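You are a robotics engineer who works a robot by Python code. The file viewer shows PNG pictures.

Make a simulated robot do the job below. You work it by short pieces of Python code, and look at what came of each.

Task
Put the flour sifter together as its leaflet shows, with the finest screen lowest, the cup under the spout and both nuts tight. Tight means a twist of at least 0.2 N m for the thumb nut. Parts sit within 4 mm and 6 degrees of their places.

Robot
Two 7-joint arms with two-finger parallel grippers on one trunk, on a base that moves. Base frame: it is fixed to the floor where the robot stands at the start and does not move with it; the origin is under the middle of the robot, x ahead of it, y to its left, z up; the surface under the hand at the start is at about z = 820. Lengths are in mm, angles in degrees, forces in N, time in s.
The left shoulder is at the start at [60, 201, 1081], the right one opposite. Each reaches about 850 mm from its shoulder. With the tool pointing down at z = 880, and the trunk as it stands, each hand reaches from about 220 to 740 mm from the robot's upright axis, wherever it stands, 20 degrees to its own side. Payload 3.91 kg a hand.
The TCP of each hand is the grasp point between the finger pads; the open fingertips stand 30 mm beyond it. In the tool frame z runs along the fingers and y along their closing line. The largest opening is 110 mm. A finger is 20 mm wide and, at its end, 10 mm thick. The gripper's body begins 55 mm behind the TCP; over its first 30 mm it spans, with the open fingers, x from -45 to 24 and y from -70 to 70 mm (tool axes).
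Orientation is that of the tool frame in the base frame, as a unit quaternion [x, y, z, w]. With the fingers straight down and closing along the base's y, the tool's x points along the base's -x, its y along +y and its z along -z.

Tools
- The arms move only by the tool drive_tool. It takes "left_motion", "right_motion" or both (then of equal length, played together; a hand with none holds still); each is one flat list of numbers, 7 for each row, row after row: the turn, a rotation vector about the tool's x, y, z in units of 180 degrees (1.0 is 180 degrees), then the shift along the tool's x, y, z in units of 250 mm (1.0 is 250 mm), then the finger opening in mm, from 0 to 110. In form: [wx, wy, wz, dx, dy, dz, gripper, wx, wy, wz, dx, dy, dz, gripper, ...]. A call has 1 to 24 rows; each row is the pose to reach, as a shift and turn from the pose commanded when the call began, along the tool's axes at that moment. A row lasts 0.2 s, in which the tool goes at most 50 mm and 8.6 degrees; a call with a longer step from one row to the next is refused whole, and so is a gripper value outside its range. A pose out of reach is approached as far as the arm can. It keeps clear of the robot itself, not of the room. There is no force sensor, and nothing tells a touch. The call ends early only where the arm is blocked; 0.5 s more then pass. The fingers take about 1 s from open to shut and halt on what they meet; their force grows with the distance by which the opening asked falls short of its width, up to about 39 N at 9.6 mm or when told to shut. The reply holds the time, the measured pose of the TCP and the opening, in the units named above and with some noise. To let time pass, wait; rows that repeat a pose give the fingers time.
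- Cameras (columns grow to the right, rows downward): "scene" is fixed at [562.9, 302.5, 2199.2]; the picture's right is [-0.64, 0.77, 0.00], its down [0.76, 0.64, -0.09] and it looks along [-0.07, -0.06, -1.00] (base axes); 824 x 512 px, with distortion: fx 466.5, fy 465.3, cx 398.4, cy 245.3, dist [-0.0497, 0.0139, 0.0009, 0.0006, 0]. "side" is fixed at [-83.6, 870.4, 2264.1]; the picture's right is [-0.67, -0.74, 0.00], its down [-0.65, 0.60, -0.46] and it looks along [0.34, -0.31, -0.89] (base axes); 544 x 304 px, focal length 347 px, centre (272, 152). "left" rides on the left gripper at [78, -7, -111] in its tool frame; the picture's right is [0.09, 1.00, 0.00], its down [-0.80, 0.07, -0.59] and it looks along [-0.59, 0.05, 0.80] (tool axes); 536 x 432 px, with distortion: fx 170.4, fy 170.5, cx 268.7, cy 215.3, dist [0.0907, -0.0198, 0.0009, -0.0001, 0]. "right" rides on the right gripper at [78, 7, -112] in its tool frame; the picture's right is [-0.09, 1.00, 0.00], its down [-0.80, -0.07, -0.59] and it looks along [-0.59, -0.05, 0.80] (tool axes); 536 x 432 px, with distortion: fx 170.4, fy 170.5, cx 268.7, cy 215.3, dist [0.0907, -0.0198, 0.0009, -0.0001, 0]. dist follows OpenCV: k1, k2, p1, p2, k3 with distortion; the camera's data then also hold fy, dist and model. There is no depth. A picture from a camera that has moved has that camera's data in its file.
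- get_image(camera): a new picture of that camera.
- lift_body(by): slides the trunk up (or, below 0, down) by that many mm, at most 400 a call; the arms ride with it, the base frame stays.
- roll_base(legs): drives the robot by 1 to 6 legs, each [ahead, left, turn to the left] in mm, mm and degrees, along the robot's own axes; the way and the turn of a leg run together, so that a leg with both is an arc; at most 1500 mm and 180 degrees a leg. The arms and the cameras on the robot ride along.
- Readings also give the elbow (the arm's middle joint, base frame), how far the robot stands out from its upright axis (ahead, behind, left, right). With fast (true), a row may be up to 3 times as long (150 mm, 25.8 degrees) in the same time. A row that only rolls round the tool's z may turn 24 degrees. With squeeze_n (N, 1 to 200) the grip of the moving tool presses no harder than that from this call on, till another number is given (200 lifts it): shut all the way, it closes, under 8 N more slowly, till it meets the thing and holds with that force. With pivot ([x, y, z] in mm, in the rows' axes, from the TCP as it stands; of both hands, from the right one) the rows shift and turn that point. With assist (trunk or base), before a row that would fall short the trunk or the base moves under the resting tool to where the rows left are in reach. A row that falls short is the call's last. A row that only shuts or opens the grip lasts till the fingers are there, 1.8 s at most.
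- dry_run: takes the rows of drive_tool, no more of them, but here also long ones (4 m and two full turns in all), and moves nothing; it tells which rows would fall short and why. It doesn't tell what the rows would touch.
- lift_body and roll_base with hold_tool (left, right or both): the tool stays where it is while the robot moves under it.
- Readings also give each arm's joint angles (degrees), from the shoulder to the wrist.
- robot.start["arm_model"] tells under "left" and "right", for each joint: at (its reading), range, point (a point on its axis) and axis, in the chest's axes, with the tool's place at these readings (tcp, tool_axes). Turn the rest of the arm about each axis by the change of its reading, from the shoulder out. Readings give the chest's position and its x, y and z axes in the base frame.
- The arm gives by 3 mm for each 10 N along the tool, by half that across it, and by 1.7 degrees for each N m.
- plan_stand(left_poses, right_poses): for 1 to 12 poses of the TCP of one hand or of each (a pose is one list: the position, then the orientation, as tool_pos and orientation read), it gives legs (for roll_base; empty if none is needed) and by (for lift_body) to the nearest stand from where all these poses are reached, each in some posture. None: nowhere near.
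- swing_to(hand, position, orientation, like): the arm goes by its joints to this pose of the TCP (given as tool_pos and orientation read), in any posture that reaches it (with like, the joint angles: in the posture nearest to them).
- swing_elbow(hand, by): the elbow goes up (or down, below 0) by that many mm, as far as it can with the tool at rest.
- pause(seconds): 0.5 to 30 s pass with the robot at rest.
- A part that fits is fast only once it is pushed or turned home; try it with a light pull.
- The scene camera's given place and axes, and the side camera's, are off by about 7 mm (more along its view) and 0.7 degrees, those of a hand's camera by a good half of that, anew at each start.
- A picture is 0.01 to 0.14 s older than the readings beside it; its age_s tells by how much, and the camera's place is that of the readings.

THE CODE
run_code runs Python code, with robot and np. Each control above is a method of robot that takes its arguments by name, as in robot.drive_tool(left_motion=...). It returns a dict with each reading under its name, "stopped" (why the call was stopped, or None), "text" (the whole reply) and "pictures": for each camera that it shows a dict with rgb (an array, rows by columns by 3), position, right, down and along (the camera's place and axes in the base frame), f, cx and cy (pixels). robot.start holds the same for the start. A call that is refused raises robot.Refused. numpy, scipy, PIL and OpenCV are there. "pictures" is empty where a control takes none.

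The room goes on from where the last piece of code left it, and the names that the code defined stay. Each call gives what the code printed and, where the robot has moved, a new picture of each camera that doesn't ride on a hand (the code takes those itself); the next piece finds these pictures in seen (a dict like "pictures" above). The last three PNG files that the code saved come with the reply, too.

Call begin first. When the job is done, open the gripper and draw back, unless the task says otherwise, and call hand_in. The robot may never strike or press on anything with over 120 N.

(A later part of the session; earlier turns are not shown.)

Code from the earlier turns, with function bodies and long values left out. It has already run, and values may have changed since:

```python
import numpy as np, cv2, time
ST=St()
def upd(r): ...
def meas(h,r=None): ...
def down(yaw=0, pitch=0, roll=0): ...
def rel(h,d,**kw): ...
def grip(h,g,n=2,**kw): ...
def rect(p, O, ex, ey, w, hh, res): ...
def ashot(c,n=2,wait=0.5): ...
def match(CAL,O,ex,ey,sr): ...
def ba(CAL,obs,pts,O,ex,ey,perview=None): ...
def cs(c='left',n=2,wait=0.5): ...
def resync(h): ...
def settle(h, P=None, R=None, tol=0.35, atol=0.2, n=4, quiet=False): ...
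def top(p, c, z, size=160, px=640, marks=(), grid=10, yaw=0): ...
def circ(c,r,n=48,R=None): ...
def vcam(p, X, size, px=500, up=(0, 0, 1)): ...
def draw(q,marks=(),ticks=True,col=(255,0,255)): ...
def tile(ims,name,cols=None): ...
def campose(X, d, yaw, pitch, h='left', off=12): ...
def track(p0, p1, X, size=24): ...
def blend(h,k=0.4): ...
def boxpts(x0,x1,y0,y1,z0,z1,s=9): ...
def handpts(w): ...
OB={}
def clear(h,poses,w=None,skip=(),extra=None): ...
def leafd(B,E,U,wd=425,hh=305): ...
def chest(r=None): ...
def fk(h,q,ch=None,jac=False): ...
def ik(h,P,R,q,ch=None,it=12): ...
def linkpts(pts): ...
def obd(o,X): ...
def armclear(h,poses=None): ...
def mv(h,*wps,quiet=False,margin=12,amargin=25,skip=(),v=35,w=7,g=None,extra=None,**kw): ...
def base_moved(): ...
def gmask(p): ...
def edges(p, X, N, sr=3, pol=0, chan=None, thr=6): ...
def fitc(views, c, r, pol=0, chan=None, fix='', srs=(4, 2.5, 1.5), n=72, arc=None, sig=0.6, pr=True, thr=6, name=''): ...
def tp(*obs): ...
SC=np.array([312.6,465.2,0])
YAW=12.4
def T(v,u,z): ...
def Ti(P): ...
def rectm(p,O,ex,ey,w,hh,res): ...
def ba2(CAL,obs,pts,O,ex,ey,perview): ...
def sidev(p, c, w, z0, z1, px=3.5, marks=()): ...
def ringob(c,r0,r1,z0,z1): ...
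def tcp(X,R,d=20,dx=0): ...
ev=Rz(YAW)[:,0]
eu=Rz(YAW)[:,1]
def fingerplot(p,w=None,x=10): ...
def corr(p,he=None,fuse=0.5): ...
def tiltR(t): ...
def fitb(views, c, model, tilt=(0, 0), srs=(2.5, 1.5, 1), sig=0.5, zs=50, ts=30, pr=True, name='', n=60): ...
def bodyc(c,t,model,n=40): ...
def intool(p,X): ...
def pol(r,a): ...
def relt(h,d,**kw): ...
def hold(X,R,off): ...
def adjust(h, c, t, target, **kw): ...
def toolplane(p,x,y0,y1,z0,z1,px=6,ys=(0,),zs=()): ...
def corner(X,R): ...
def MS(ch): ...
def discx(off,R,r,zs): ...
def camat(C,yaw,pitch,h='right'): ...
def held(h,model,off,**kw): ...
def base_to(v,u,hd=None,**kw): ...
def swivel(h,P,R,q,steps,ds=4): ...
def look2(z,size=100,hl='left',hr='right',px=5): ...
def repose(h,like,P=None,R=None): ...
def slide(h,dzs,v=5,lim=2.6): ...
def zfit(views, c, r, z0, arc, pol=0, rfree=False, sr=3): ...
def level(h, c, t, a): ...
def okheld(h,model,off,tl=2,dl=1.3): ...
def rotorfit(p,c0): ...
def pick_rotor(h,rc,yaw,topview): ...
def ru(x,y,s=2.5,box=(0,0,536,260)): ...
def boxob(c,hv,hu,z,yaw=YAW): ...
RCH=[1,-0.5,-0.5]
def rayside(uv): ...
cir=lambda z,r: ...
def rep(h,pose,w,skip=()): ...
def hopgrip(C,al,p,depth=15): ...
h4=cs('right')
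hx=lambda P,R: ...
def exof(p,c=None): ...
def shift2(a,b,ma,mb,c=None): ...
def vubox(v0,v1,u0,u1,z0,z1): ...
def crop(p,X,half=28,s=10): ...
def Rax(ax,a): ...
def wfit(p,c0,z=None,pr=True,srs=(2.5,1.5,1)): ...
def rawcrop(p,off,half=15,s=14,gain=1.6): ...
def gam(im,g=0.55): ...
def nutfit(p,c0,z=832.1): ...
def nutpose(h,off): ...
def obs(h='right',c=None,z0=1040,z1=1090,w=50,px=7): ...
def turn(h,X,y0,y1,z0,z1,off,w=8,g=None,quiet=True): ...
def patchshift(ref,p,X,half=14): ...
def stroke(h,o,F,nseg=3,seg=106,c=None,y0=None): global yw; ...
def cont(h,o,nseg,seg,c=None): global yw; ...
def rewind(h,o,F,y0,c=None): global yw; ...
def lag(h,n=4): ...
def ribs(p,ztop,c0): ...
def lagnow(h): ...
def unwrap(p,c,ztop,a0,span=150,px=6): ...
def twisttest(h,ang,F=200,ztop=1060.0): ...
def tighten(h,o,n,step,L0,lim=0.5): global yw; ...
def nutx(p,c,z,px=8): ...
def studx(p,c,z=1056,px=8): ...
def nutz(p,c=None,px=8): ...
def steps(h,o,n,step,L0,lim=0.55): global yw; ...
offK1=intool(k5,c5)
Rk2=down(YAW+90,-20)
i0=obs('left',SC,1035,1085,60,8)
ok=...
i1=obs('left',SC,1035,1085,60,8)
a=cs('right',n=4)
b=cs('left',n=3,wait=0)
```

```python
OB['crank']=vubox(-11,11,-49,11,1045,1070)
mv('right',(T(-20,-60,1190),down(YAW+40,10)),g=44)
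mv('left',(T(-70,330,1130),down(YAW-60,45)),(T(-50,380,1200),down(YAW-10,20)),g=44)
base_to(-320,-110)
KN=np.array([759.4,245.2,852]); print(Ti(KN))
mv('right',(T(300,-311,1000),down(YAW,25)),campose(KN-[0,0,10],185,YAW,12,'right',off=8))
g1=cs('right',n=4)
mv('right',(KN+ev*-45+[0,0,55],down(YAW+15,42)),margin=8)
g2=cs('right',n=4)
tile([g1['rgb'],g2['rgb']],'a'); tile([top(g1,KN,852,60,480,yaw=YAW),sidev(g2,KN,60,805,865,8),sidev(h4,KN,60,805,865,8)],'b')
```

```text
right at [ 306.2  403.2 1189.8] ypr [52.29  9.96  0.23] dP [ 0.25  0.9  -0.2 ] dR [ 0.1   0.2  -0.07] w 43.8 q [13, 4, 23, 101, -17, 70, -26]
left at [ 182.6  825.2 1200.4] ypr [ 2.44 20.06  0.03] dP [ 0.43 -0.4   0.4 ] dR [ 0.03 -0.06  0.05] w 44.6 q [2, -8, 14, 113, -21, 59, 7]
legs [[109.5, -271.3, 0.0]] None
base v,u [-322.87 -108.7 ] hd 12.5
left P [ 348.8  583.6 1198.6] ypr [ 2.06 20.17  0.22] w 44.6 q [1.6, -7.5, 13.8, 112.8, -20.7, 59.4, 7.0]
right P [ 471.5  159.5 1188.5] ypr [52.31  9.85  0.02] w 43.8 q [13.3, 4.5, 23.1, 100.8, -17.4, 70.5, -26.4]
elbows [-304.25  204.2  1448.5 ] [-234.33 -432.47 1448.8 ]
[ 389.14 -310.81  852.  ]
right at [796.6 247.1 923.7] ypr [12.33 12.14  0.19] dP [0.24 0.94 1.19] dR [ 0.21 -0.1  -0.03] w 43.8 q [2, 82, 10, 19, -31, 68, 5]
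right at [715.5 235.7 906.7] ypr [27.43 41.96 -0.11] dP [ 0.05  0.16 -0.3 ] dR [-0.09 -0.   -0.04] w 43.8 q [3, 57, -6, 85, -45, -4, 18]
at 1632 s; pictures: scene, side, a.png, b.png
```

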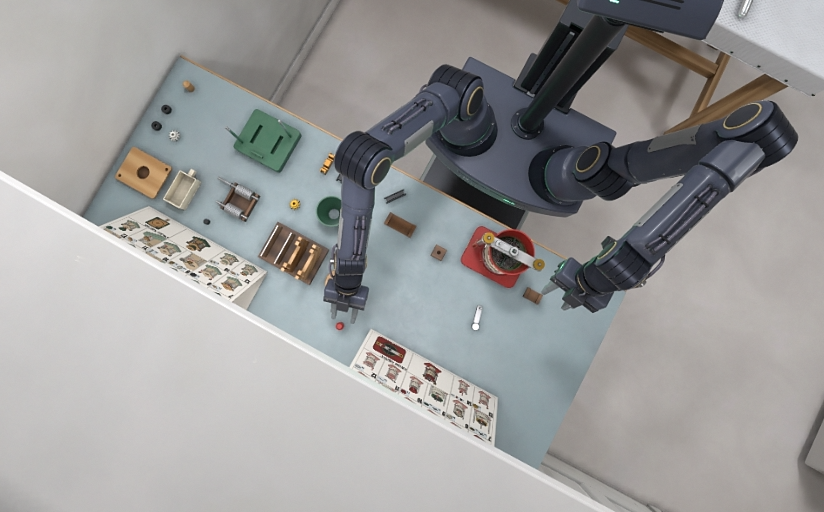

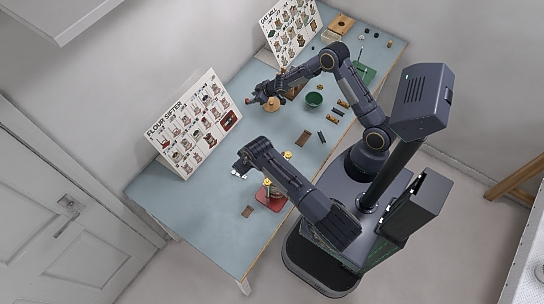

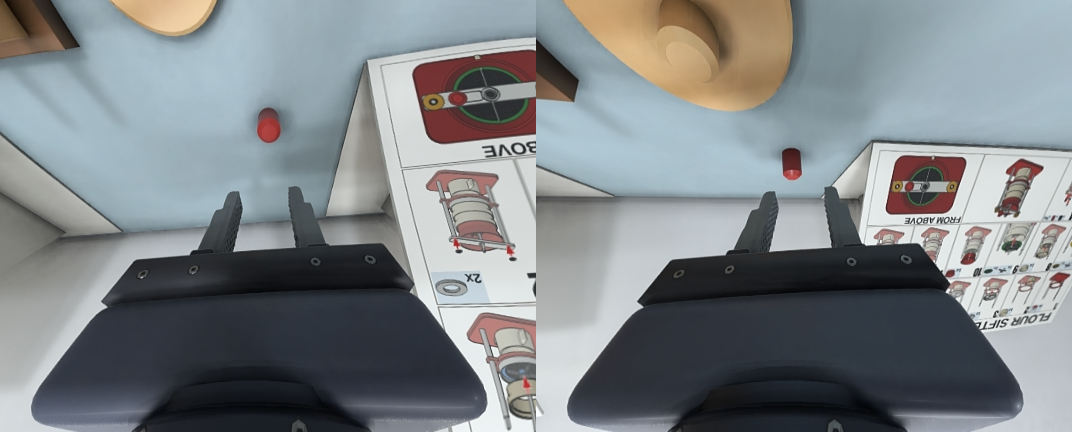

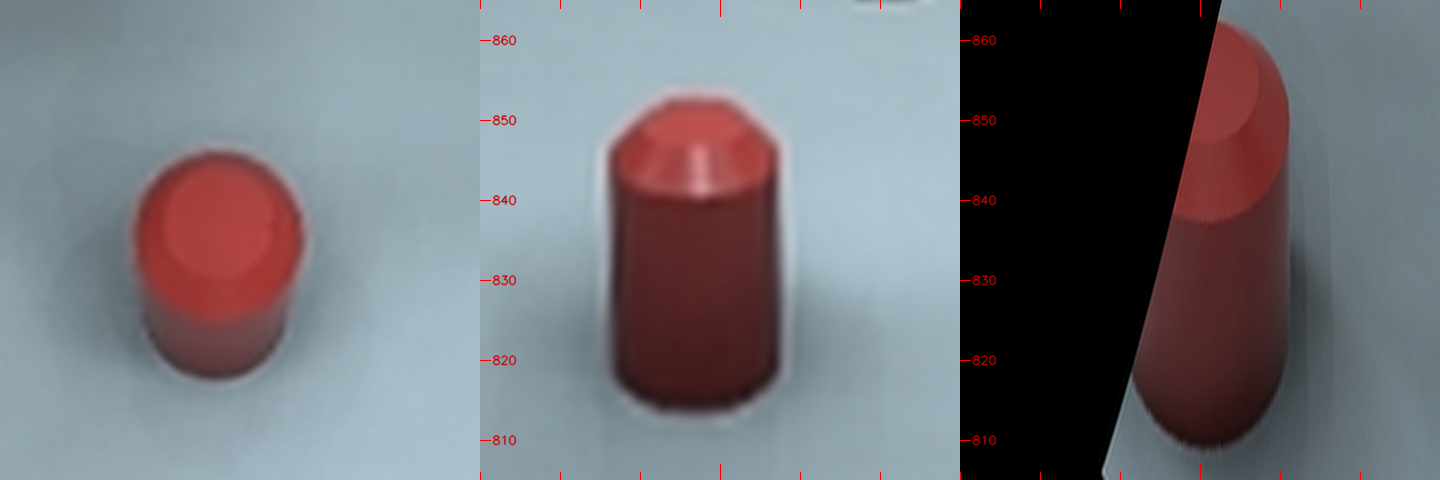

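```python
MK=[dict(r=10.5,dz=-4,pol=1,chan=RCH,arc=(75,130),thr=3),dict(r=10.5,dz=-30,pol=1,chan=[-1,-1,-1],arc=(0,70),thr=3),dict(r=6.5,pol=1,chan=RCH,arc=(120,180),thr=3)]
c,t=fitb([g1,g2],T(390.5,-308,850),MK,ts=0.05); KN=np.array(c); print(Ti(KN))
Rq=down(YAW,15); offQ=np.array([2.5,0,16.5])  # knob's top centre in the tool
KN[2]=850
print('lowest corner',(hold(KN,Rq,offQ)[0]+Rq@[10,0,30])[2])
mv('right',hold(KN+[0,0,60],Rq,offQ),hold(KN+[0,0,25],Rq,offQ),g=38,margin=6,skip=('knob',))
g3=cs('right',n=3); c,t=fitb([g3],KN,MK,ts=0.05,zs=0.3); P,R=g3['tool']; d=c-(P+R@offQ); print(d)
rel('right',[d[0],d[1],850-nutpose('right',offQ)[2]],v=5)
grip('right',0,n=1,squeeze_n=200)
rel('right',[0,0,30],v=8)
g4=cs('right',n=3); P,R=g4['tool']; c,t=fitb([g4],P+R@offQ,MK,ts=3,zs=0.5); offQ1=intool(g4,c); print(offQ1)
OB.pop('knob',None)
tile([g3['rgb'],g4['rgb']],'a')
```

```text
c [760.96 248.63 849.17] tilt [-0. -0.] n 49 med 0.10
[ 391.39 -307.79  849.17]
lowest corner 835.0188585068287
right at [759.4 246.6 893.1] ypr [12.39 14.91  0.  ] dP [ 0.25 -1.63  1.52] dR [-0.02  0.09 -0.01] w 37.9 q [4, 72, 8, 46, -34, 50, 14]
 c [760.45 247.91 850.14] tilt [-0.  0.] n 28 med 0.12
[ -0.66   0.71 -26.64]
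right at [759.6 247.5 867.8] ypr [12.27 14.91  0.02] dP [ 1.01 -0.79  1.21] dR [ 0.    0.06 -0.12] w 37.9 q [4, 75, 7, 46, -35, 48, 15]
right at [759.7 247.2 868. ] ypr [12.27 14.91  0.02] dP [ 1.11 -1.09  1.41] dR [ 0.    0.06 -0.12] w 20.9 q [4, 75, 7, 45, -35, 48, 14]
right at [758.7 249.  898. ] ypr [12.39 14.91  0.  ] dP [0.11 0.71 1.41] dR [-0.01  0.05 -0.01] w 20.9 q [4, 72, 9, 47, -36, 51, 15]
 c [760.15 249.73 880.68] tilt [0.06 0.59] n 21 med 0.04
[ 3.16 -0.24 16.32]
at 1640 s; pictures: scene, side, a.png
```

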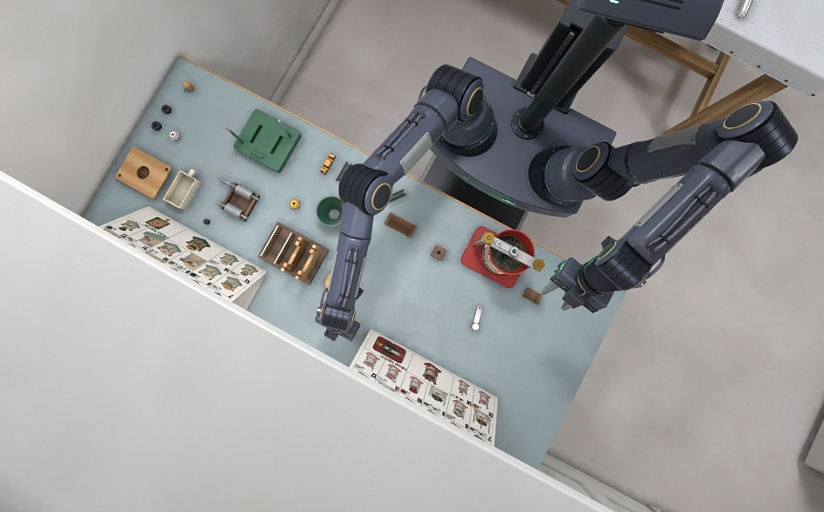

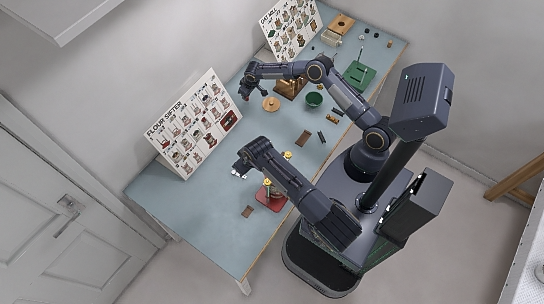

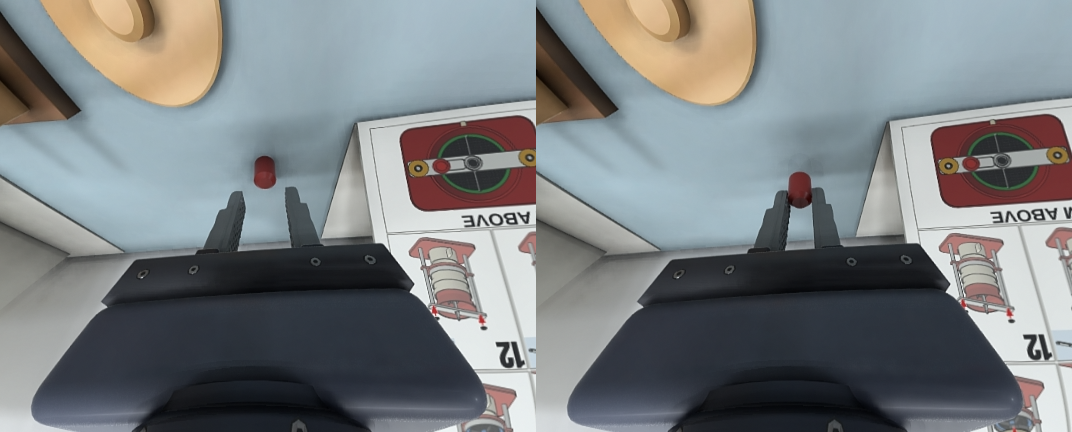

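```python
mv('right',hold(T(330,-308,1000),Rq,offQ1),hold(T(130,-270,1180),Rq,offQ1))
base_to(-455,110)
PIN=T(-1.5,-41,1069)
mv('right',hold(T(-1.5,-41,1175),Rq,offQ1))
mv('left',(T(0,330,1150),down(YAW-70,45)),g=110)
mv('left',camat(T(80,255,1074),YAW-105,62,'left'))
b0=cs('left',n=3)
mv('right',hold(PIN+[0,0,30+14],Rq,offQ1),v=15,margin=8)
a=cs('right',n=3); b=cs('left',n=3,wait=0)
tile([sidev(a,PIN,70,1045,1115,8),sidev(b,PIN,70,1045,1115,8)],'a')
```

```text
right at [ 498.8  230.5 1195.4] ypr [12.27 14.91  0.02] dP [ 2.45  1.1  -1.18] dR [-0.    0.09 -0.13] w 20.9 q [-8, 12, 15, 97, -29, 67, 31]
legs [[-131.7, 218.9, 0.0]] None
base v,u [-455.99  109.67] hd 12.6
left P [ 168.   771.9 1199. ] ypr [ 2.52 20.06  0.25] w 44.6 q [1.6, -7.5, 13.8, 112.8, -20.7, 59.3, 7.0]
right P [ 321.2  419.3 1196. ] ypr [12.64 15.03 -0.05] w 20.9 q [-8.3, 11.8, 14.8, 97.4, -29.4, 67.1, 30.6]
elbows [-443.68  426.42 1449.5 ] [-324.01 -193.03 1448.3 ]
right at [ 317.3  426.4 1192.9] ypr [12.74 15.04  0.06] dP [-1.44  1.58  1.32] dR [ 0.06 -0.03  0.35] w 20.9 q [-9, 12, 15, 98, -30, 66, 32]
left at [ 243.   785.7 1150.6] ypr [-57.7   45.16   0.18] dP [ 1.26 -1.8   0.6 ] dR [-0.07 -0.19  0.03] w 109.8 q [10, 12, -4, 102, 31, 61, -101]
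left at [ 338.   596.2 1093.3] ypr [-93.24  61.86   0.53] dP [ 1.14 -0.43  2.54] dR [ 0.12 -0.25 -0.18] w 109.8 q [3, 47, 11, 81, 36, 70, -115]
right at [ 318.3  426.2 1131.3] ypr [12.27 14.8   0.03] dP [-0.44  1.38  1.72] dR [-0.02  0.2  -0.12] w 20.9 q [-8, 15, 13, 106, -33, 56, 36]
at 1657 s; pictures: scene, side, a.png
```

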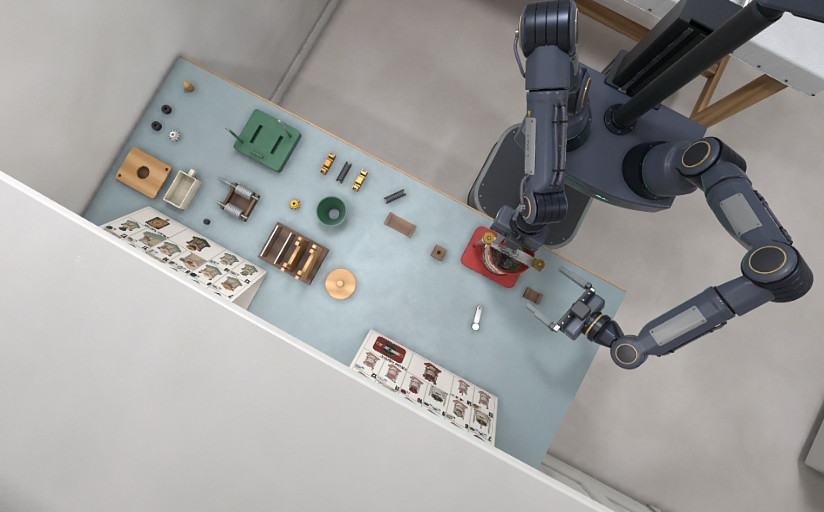

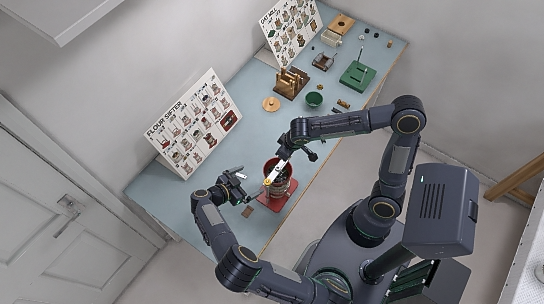

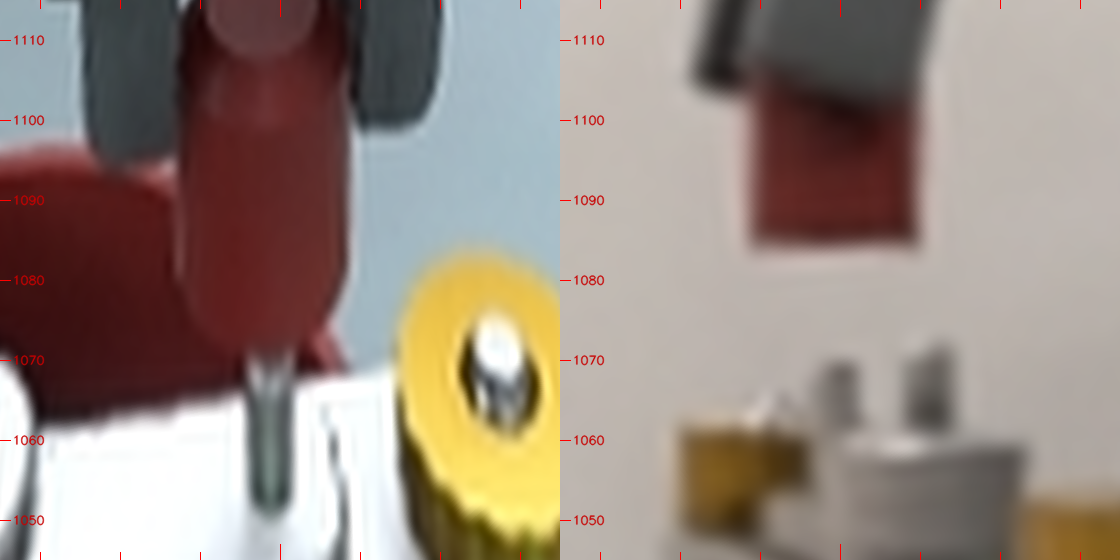

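```python
d=shift2(a,b,0.75,0.25,PIN)
rel('right',d+[0,0,-12],v=3)
a=cs('right',n=3); b=cs('left',n=3,wait=0)
tile([sidev(a,PIN,50,1045,1095,11),sidev(b,PIN,50,1045,1095,11)],'a')
```

```text
shift v,u -0.45354236481288907 -0.6950362184835209
right at [ 317.6  425.3 1118.1] ypr [12.27 14.8   0.03] dP [-0.67  0.71 -0.17] dR [-0.01  0.12 -0.07] w 20.9 q [-8, 16, 12, 107, -34, 54, 37]
at 1659 s; pictures: scene, side, a.png
```

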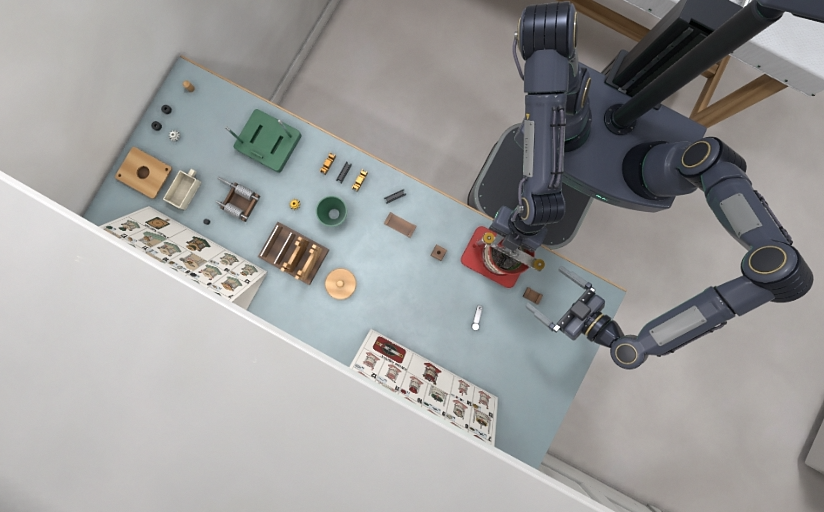

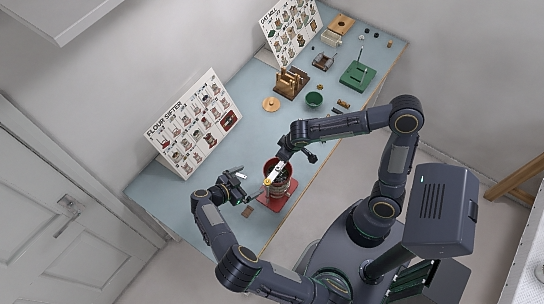

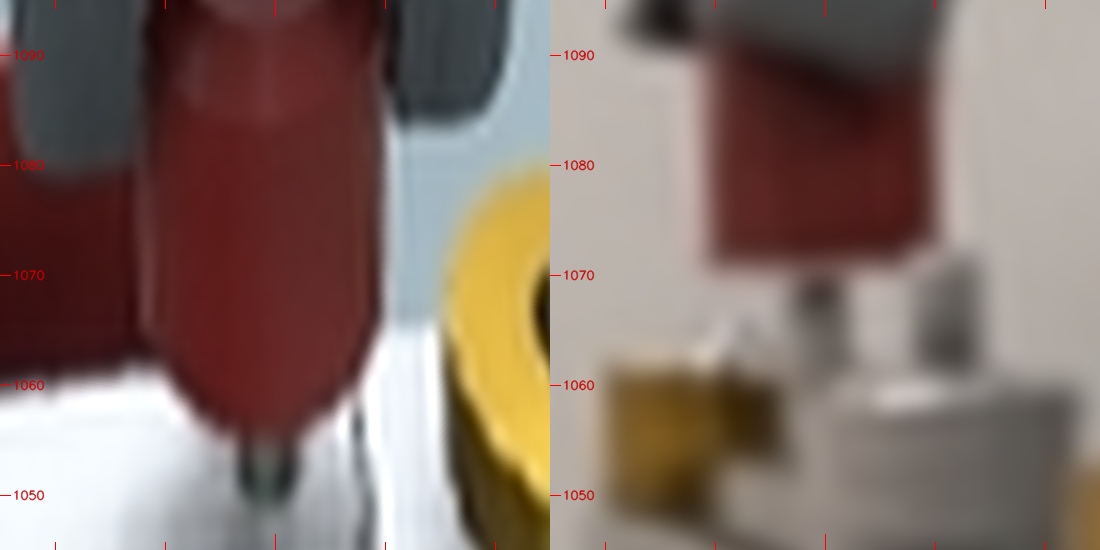

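```python
def redz(p,c,x0=-9,x1=-4,z1=1095,z0=1040,px=8):
    d=np.array([c[0],c[1],0])-np.array(p['position'])*[1,1,0]; d/=np.linalg.norm(d); ex=np.array([d[1],-d[0],0])
    O=np.array([c[0],c[1],z1*1.0])+ex*x0; im=rect(p,O,ex,np.array([0,0,-1.]),x1-x0-1e-6,z1-z0-1e-6,1/px).astype(float).mean(1)
    r=(im[:,0]-im[:,1])/im.sum(1); k=np.where(r>0.13)[0]; 
    if not len(k): return None
    j=np.where(np.diff(k)>4)[0]; k=k if not len(j) else k[:j[0]+1]
    return z1-(k.max()+1)/px
d=shift2(a,b,0.45,-0.2,PIN); rel('right',d,v=1)
z0=ST.cmd['right'][0][2]; zb0=redz(cs('left'),PIN,-3,3); print(zb0)
for dz in (-2,-2,-3,-3,-3,-2,-2,-1.5):
    rel('right',[0,0,dz],v=1.5,quiet=True); b=cs('left'); zb=redz(b,PIN,-3,3); cm=ST.cmd['right'][0][2]-z0
    print(round(cm,1),zb,'short by',None if zb is None else round(zb-zb0-cm,1),'reading',round(meas('right')[0][2]-ST.cmd['right'][0][2],1))
    if meas('right')[0][2]-ST.cmd['right'][0][2]>2.3: break
a=cs('right',n=3,wait=0)
tile([sidev(a,PIN,50,1035,1085,11),sidev(b,PIN,50,1035,1085,11)],'a')
```

```text
shift v,u 0.0782603435851135 -0.46357835875593556
right at [ 318.   425.5 1119.1] ypr [12.27 14.8   0.03] dP [-0.45  1.34  0.83] dR [-0.01  0.12 -0.07] w 20.9 q [-8, 16, 12, 107, -34, 54, 37]
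1071.875
-2.0 1069.125 short by -0.8 reading -0.6
-4.0 1066.875 short by -1.0 reading -0.6
-7.0 1063.5 short by -1.4 reading -0.4
-10.0 1061.375 short by -0.5 reading -0.6
-13.0 1061.25 short by 2.4 reading -0.8
-15.0 1061.5 short by 4.6 reading 1.0
-17.0 1062.0 short by 7.1 reading 1.5
-18.5 1061.875 short by 8.5 reading 3.1
at 1669 s; pictures: scene, side, a.png
```

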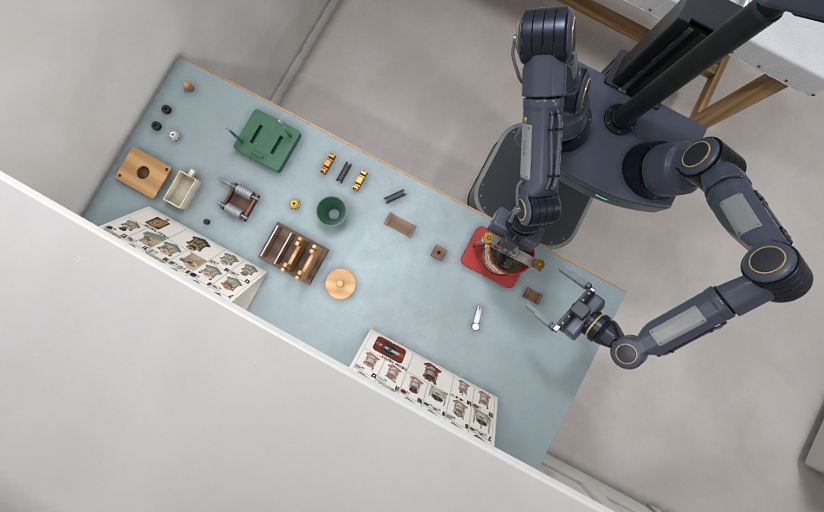

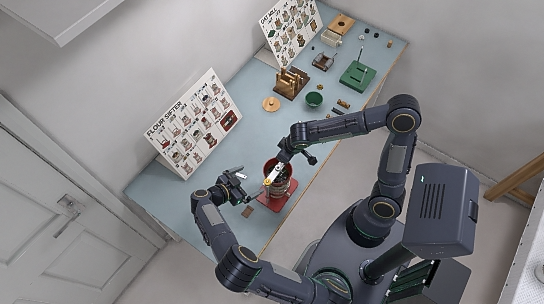

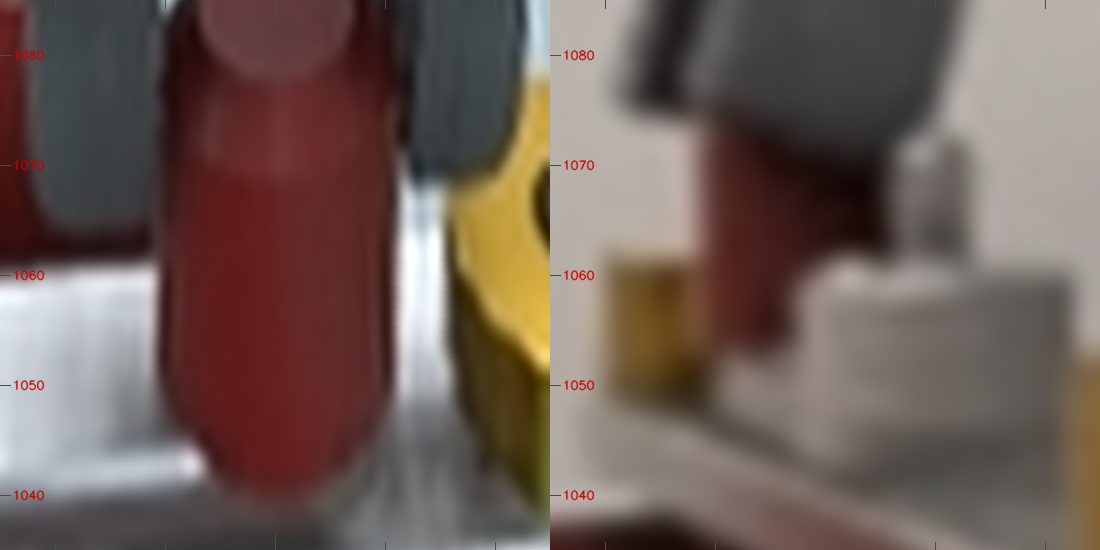

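```python
pose=camat(T(190,170,1056),YAW-132,64,'left'); rep('left',pose,110)
mv('left',camat(T(140,230,1065),YAW-118,63,'left'),pose)
b=cs('left',n=5); print(meas('right')[0][2]-ST.cmd['right'][0][2])
tile([sidev(b,T(-1.5,-25,0),90,1030,1090,11)],'a')
```

```text
[(28.6, 'nutL'), (31.8, 'bar'), (32.7, 'postL')] [(168, 'nutL'), (171, 'postL'), (174, 'bar')] [  -7.   79.   14.   26.   25.  108. -109.]
left at [ 401.4  550.9 1080.6] ypr [-119.39   64.11   -0.45] dP [-0.18 -1.2   3.15] dR [ 0.    0.22 -0.19] w 109.8 q [-8, 78, 12, 27, 27, 108, -109]
3.132016674334409
at 1672 s; pictures: scene, side, a.png
```

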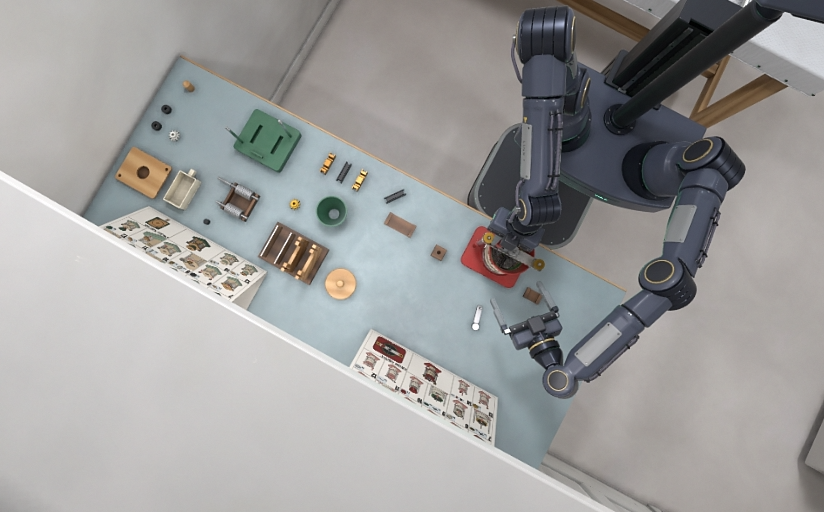

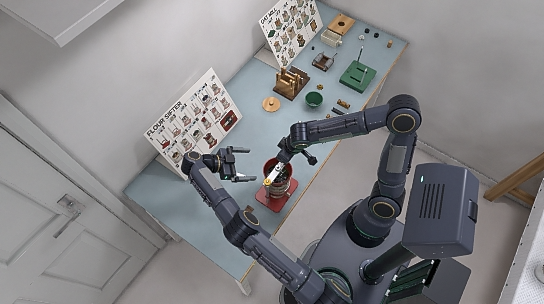

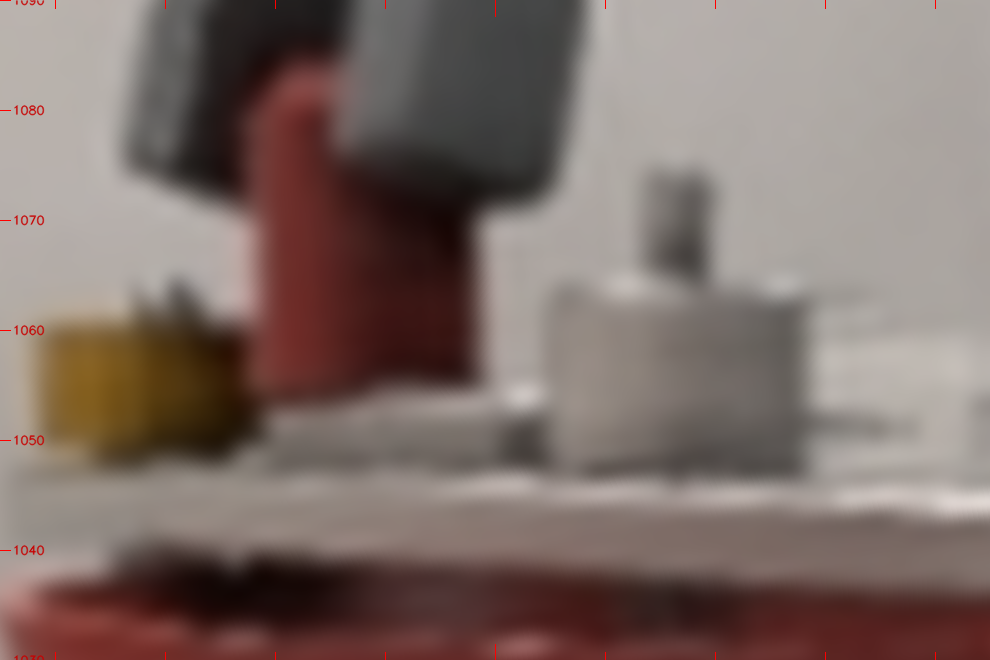

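```python
for dz in (-1.2,-1.2):
    rel('right',[0,0,dz],v=1,quiet=True); upd(robot.pause(seconds=0.5)); print('reading',meas('right')[0][2],meas('right')[0][2]-ST.cmd['right'][0][2])
b1=cs('left',n=4)
rel('right',[0,0,5.5],v=2)
grip('right',31)
rel('right',[0,0,45],v=10)
b2_=cs('left',n=4)
tile([sidev(p,T(-1.5,-25,0),90,1030,1090,8) for p in (b1,b2_)],'a')
OB['knob']=(PIN[0],PIN[1],11,1085)
```

```text
reading 1102.9 4.332016674334454
reading 1102.9 5.5320166743345
right at [ 318.4  424.6 1103. ] ypr [12.25 14.81  0.14] dP [-0.05  0.44  0.13] dR [ 0.1   0.14 -0.06] w 20.8 q [-7, 17, 12, 109, -35, 51, 38]
right at [ 317.8  424.5 1103. ] ypr [12.25 14.81  0.14] dP [-0.65  0.34  0.13] dR [ 0.1   0.14 -0.06] w 30.6 q [-7, 17, 12, 109, -35, 51, 38]
right at [ 319.1  423.1 1147.5] ypr [12.35 14.82  0.25] dP [ 0.65 -1.06 -0.37] dR [0.2  0.15 0.07] w 30.6 q [-8, 14, 13, 104, -32, 59, 34]
at 1678 s; pictures: scene, side, a.png
```

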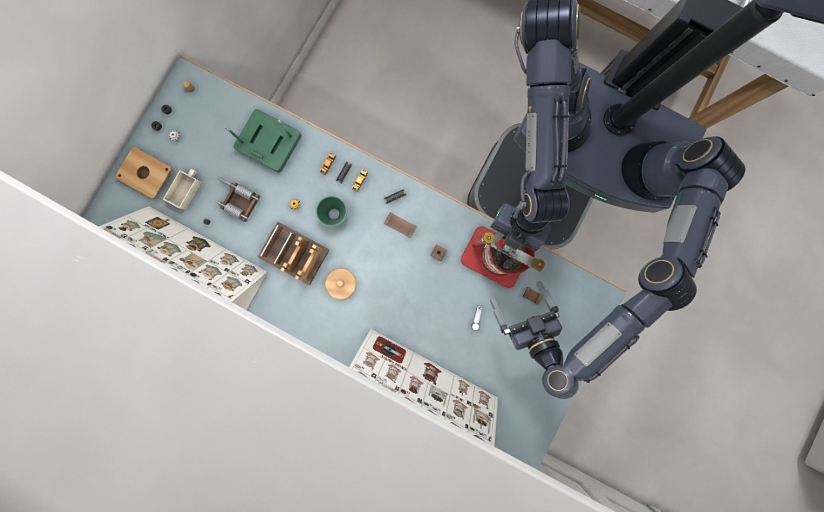

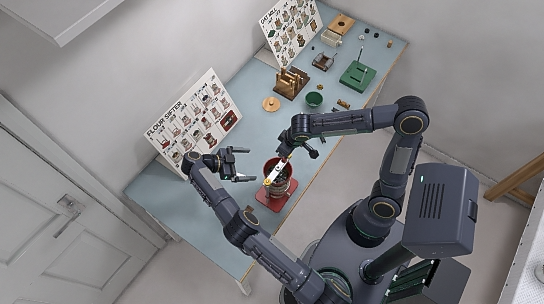

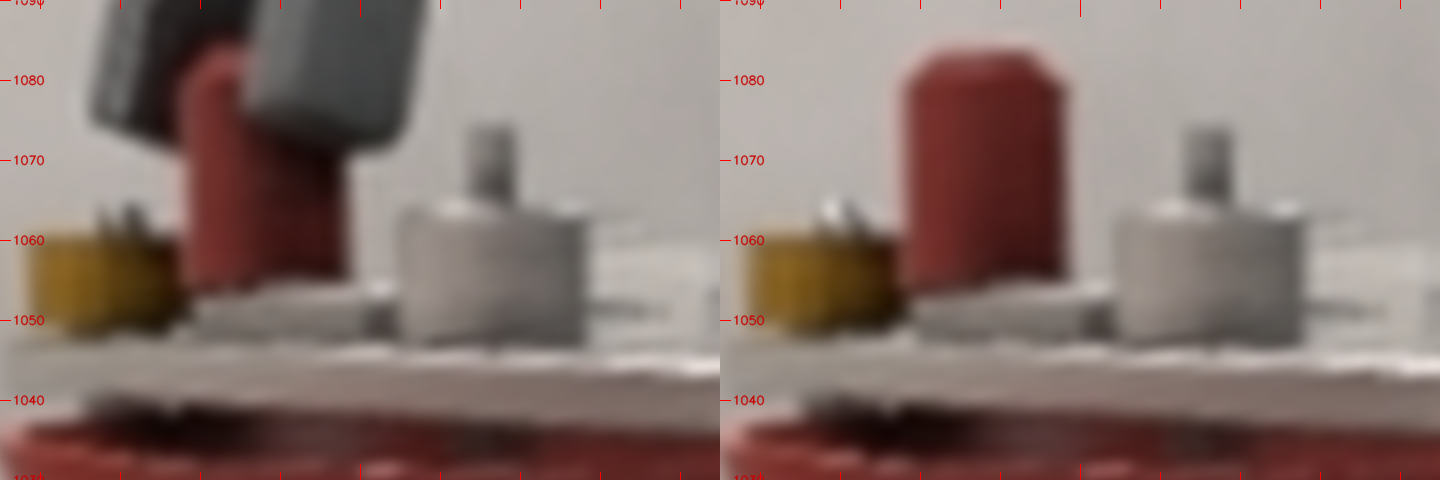

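```python
mv('right',(T(-30,-80,1200),down(YAW,20)),g=40)
mv('left',camat(T(120,290,1130),YAW-105,60,'left'),(T(-20,330,1200),down(YAW-50,35)),(T(-50,330,1210),down(YAW-10,20)),g=44)
base_to(-440,-580)
base_to(-335,-580)
CP=np.array([790.7,-262.7,831.]); print(Ti(CP))
pose=campose(CP,200,YAW,12,'right',off=5); rep('right',pose,40)
for yw_,p_ in ((YAW,0),(YAW,15),(YAW+90,0),(YAW+45,10),(YAW-45,10),(YAW+90,15)): print(round(yw_),p_,end=' '); rep('right',hold(CP,down(yw_,p_),[0,0,21]),34,('table',))
```

```text
right at [ 300.6  380.5 1200. ] ypr [12.23 19.94  0.07] dP [ 0.12 -0.12  0.  ] dR [ 0.05  0.08 -0.15] w 39.8 q [-6, 2, 13, 106, -29, 61, 27]
left at [ 193.1  777.8 1208.1] ypr [ 2.6  19.81 -0.22] dP [ 0.2   1.03 -1.9 ] dR [-0.22  0.19  0.12] w 43.9 q [-6, -3, 7, 108, -22, 61, 7]
legs [[13.6, -689.7, 0.0]] None
base v,u [-443.54 -575.58] hd 11.9
left P [ 354.   108.6 1207.3] ypr [ 2.12 19.92 -0.14] w 43.9 q [-5.7, -3.3, 6.7, 107.6, -21.7, 60.9, 7.2]
right P [ 459.4 -288.4 1199.5] ypr [11.98 19.81  0.12] w 39.8 q [-6.1, 2.2, 12.5, 106.1, -28.9, 61.0, 27.2]
elbows [-397.42 -257.77 1451.5 ] [-369.92 -892.69 1453.1 ]
legs [[108.6, -3.5, 0.0]] None
base v,u [-336.35 -578.88] hd 12.1
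left P [ 459.8  128.  1208.6] ypr [ 2.12 19.92 -0.14] w 43.9 q [-5.7, -3.3, 6.7, 107.6, -21.7, 60.9, 7.2]
right P [ 566.8 -271.6 1200.9] ypr [11.98 19.81  0.12] w 39.8 q [-6.1, 2.2, 12.5, 106.1, -28.9, 61.0, 27.2]
elbows [-293.45 -262.2  1450.8 ] [-262.57 -895.71 1453.1 ]
[ 310.64 -813.58  831.  ]
[(54.1, 'leaf2'), (66.3, 'drawer'), (77.5, 'table')] [(164, 'leaf2'), (179, 'gp2'), (181, 'wall')] [  9.  65.  13.  51. -38.  55.  13.]
12 0 [(26.7, 'rollers'), (32.0, 'drawer'), (55.2, 'leaf2')] [(127, 'leaf2'), (133, 'gp2'), (138, 'rollers')] [ 10.  73.  12.  49. -37.  61.  12.]
12 15 [(15.6, 'rollers'), (23.2, 'drawer'), (54.9, 'leaf2')] [(121, 'gp2'), (124, 'rollers'), (130, 'drawer')] [ 13.  65.  13.  69. -50.  38.  26.]
102 0 [(13.2, 'rollers'), (40.6, 'leaf2'), (48.7, 'drawer')] [(126, 'leaf2'), (138, 'rollers'), (141, 'drawer')] [  2.  73.  -7.  49. -15.  58. -87.]
57 10 [(10.9, 'rollers'), (36.7, 'drawer'), (41.3, 'leaf2')] [(127, 'drawer'), (132, 'gp2'), (133, 'rollers')] [ 14.  68.  13.  58. -32.  48. -37.]
-33 10 [(23.3, 'rollers'), (35.0, 'drawer'), (41.5, 'leaf2')] [(128, 'gp2'), (129, 'rollers'), (145, 'drawer')] [ 12.  71.  19.  60. -57.  55.  73.]
102 15 [(16.2, 'rollers'), (29.2, 'drawer'), (39.4, 'leaf2')] [(121, 'drawer'), (122, 'leaf2'), (135, 'gp2')] [ 10.  73.  -2.  46.  -4.  61. -99.]
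at 1692 s; pictures: scene, side
```

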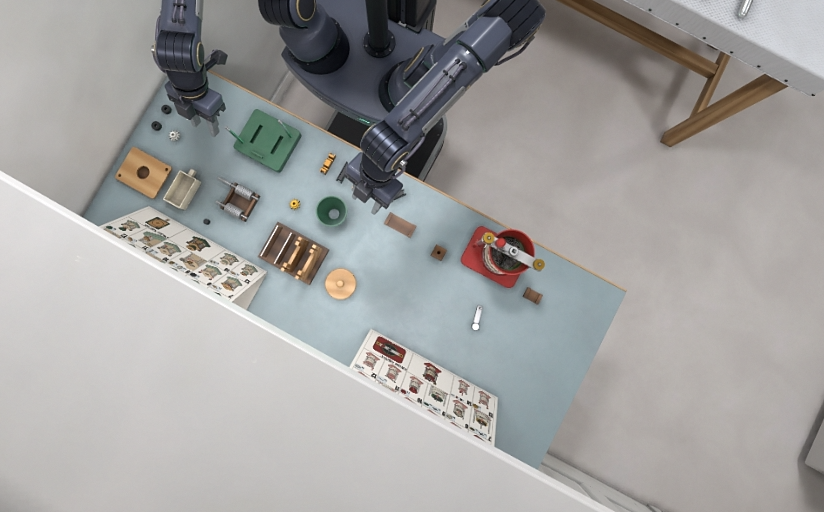

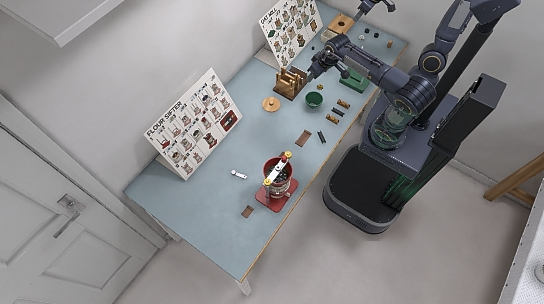

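```python
mv('right',(T(280,-813,1050),down(YAW,12)),pose,g=50)
c1_=cs('right',n=4)
mv('right',(CP+[0,0,62],down(YAW+80,8)),g=50)
c2_=cs('right',n=4)
tile([c1_['rgb'],c2_['rgb']],'a'); tile([gam(top(c1_,CP,831,50,400,yaw=YAW),.7),gam(top(c2_,CP,831,50,400,yaw=YAW),.7),gam(sidev(c2_,CP,50,805,855,8),.7)],'b')
```

```text
right at [ 831.5 -260.9  929.6] ypr [12.25 11.99 -0.13] dP [-0.85 -0.19  0.67] dR [-0.13 -0.02 -0.18] w 49.6 q [6, 64, 6, 52, -30, 53, 10]
Traceback (most recent call last):
  File "code245", line 3, in <module>
    mv('right',(CP+[0,0,62],down(YAW+80,8)),g=50)
    ~~^^^^^^^^^^^^^^^^^^^^^^^^^^^^^^^^^^^^^^^^^^^
RuntimeError: clearance [(11.7, 'rollers'), (41.9, 'table'), (47.5, 'leaf2')]
at 1696 s; pictures: scene, side
```

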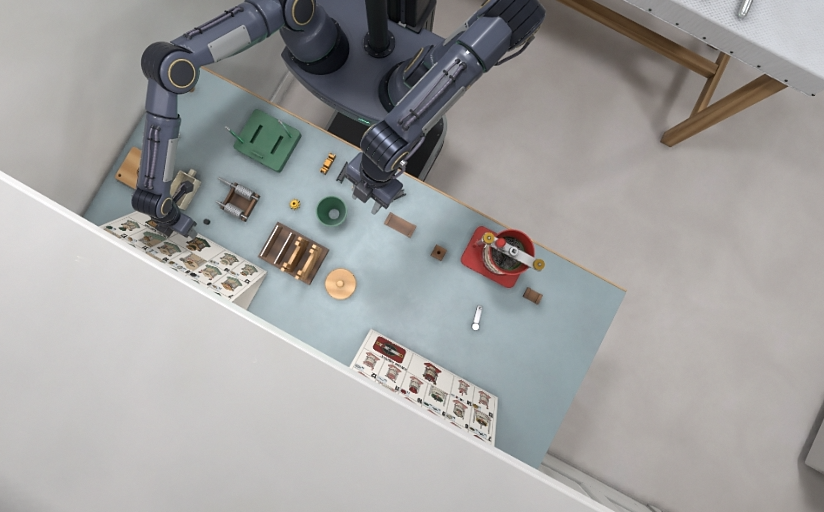

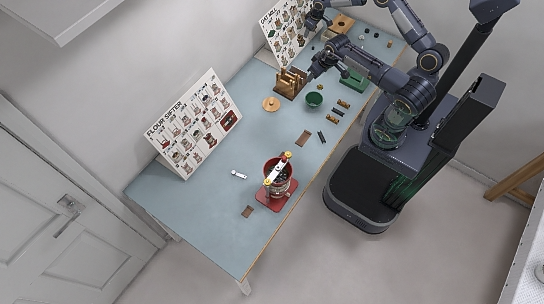

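```python
mv('right',(CP+[0,0,85]+ev*10,down(YAW+80,12)),g=44)
c2_=cs('right',n=4)
tile([c1_['rgb'],c2_['rgb']],'a'); tile([gam(top(c1_,CP,831,50,400,yaw=YAW),.7),gam(top(c2_,CP,831,50,400,yaw=YAW),.7),gam(sidev(c2_,CP,50,805,855,8),.7)],'b')
```

```text
right at [ 800.8 -259.9  914.6] ypr [92.31 12.34 -0.25] dP [ 0.33  0.65 -1.4 ] dR [ 0.35 -0.23 -0.14] w 43.6 q [18, 68, 26, 49, -35, 66, -73]
at 1700 s; pictures: scene, side, a.png, b.png
```

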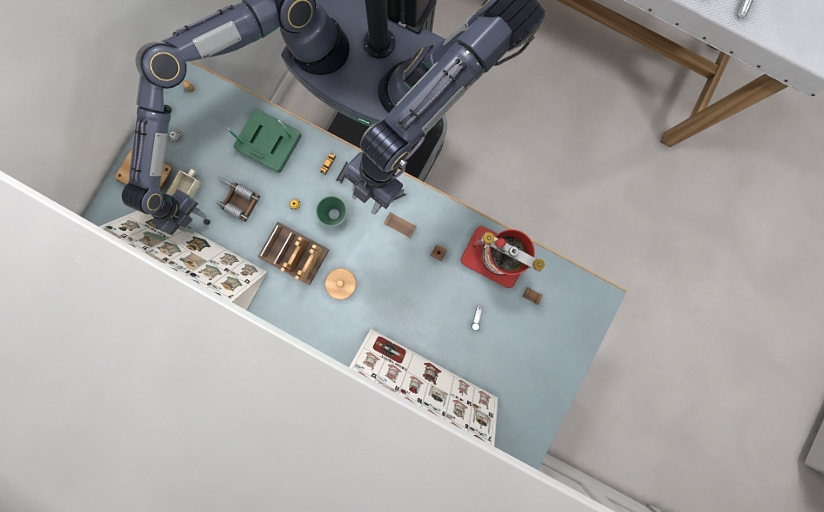

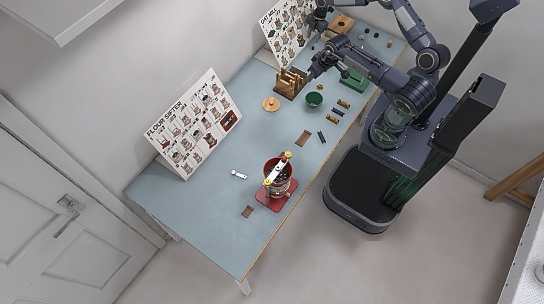

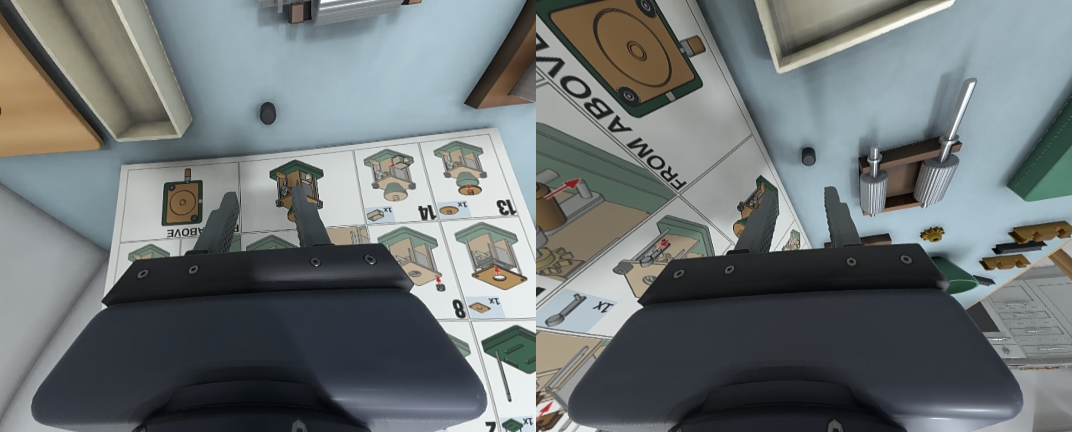

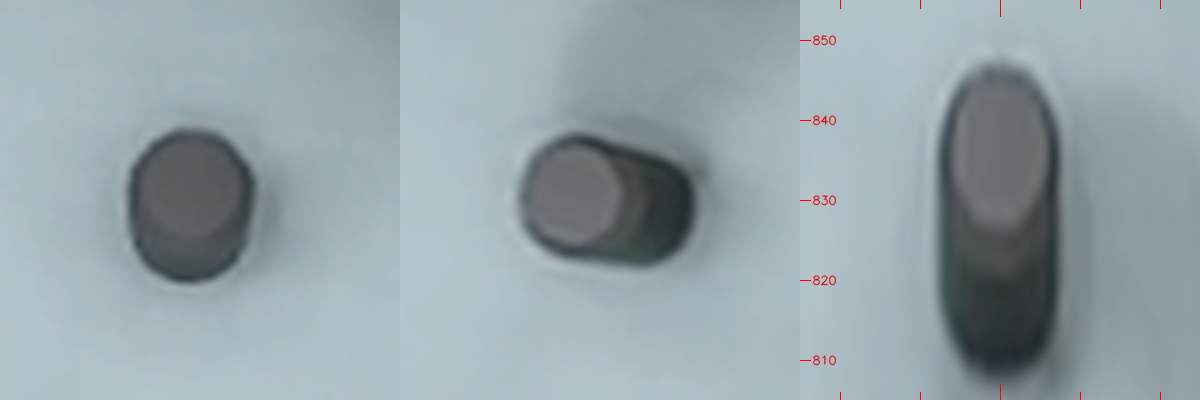

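```python
MC=[dict(r=7.5,dz=-2,pol=1,chan=[-1,-1,-1],arc=(75,125),thr=3),dict(r=7.5,dz=-14,pol=1,chan=[-1,-1,-1],arc=(0,70),thr=3)]
c,t=fitb([c1_,c2_],T(311,-812.4,834),MC,ts=0.05); CP=np.array(c); print(Ti(CP)); CP[2]=834
Rc=down(YAW,0); offC=np.array([0,0,19.5])
mv('right',hold(CP+[0,0,70],Rc,offC),hold(CP+[0,0,18],Rc,offC),g=30)
a=cs('right',n=3); c,t=fitb([a],CP,MC,ts=0.05,zs=0.3); P,R=a['tool']; d=c-(P+R@offC); print(d)
rel('right',[d[0],d[1],834-nutpose('right',offC)[2]],v=4)
a0=cs('right',n=2)
grip('right',0,n=1,squeeze_n=200)
rel('right',[0,0,30],v=8)
a1=cs('right',n=3); P,R=a1['tool']; c,t=fitb([a1],P+R@offC,MC,ts=0.5,zs=0.5); offC1=intool(a1,c); print(offC1)
tile([gam(top(a0,CP,834,50,450,yaw=YAW),.7),gam(top(a1,c,c[2],50,450,yaw=YAW),.7)],'a')
```

```text
c [ 790.38 -262.03  835.11] tilt [-0.  0.] n 28 med 0.14
[ 310.48 -812.86  835.11]
right at [ 790.8 -262.4  872. ] ypr [12.4  -0.11  0.01] dP [ 0.42 -0.37  0.5 ] dR [-0.01  0.11  0.  ] w 29.5 q [7, 70, 6, 50, -29, 61, 9]
 c [ 789.91 -260.94  834.03] tilt [-0.  0.] n 14 med 0.08
[  0.12   0.95 -18.55]
right at [ 790.8 -259.8  853. ] ypr [12.4  -0.11  0.01] dP [ 0.13  1.43 -0.5 ] dR [-0.01  0.07  0.  ] w 29.5 q [7, 72, 6, 49, -30, 60, 9]
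right at [ 791.1 -260.2  853.3] ypr [12.4  -0.23  0.02] dP [ 0.43  1.03 -0.2 ] dR [-0.02  0.18  0.  ] w 14.8 q [8, 72, 6, 49, -30, 60, 9]
right at [ 790.7 -260.3  884.2] ypr [12.4  -0.23  0.02] dP [0.03 0.93 0.7 ] dR [-0.02  0.18  0.  ] w 14.8 q [7, 69, 6, 50, -29, 62, 9]
 c [ 788.98 -259.72  864.49] tilt [-0.  0.] n 6 med 0.03
[ 1.19 -0.1  19.5 ]
at 1708 s; pictures: scene, side, a.png
```

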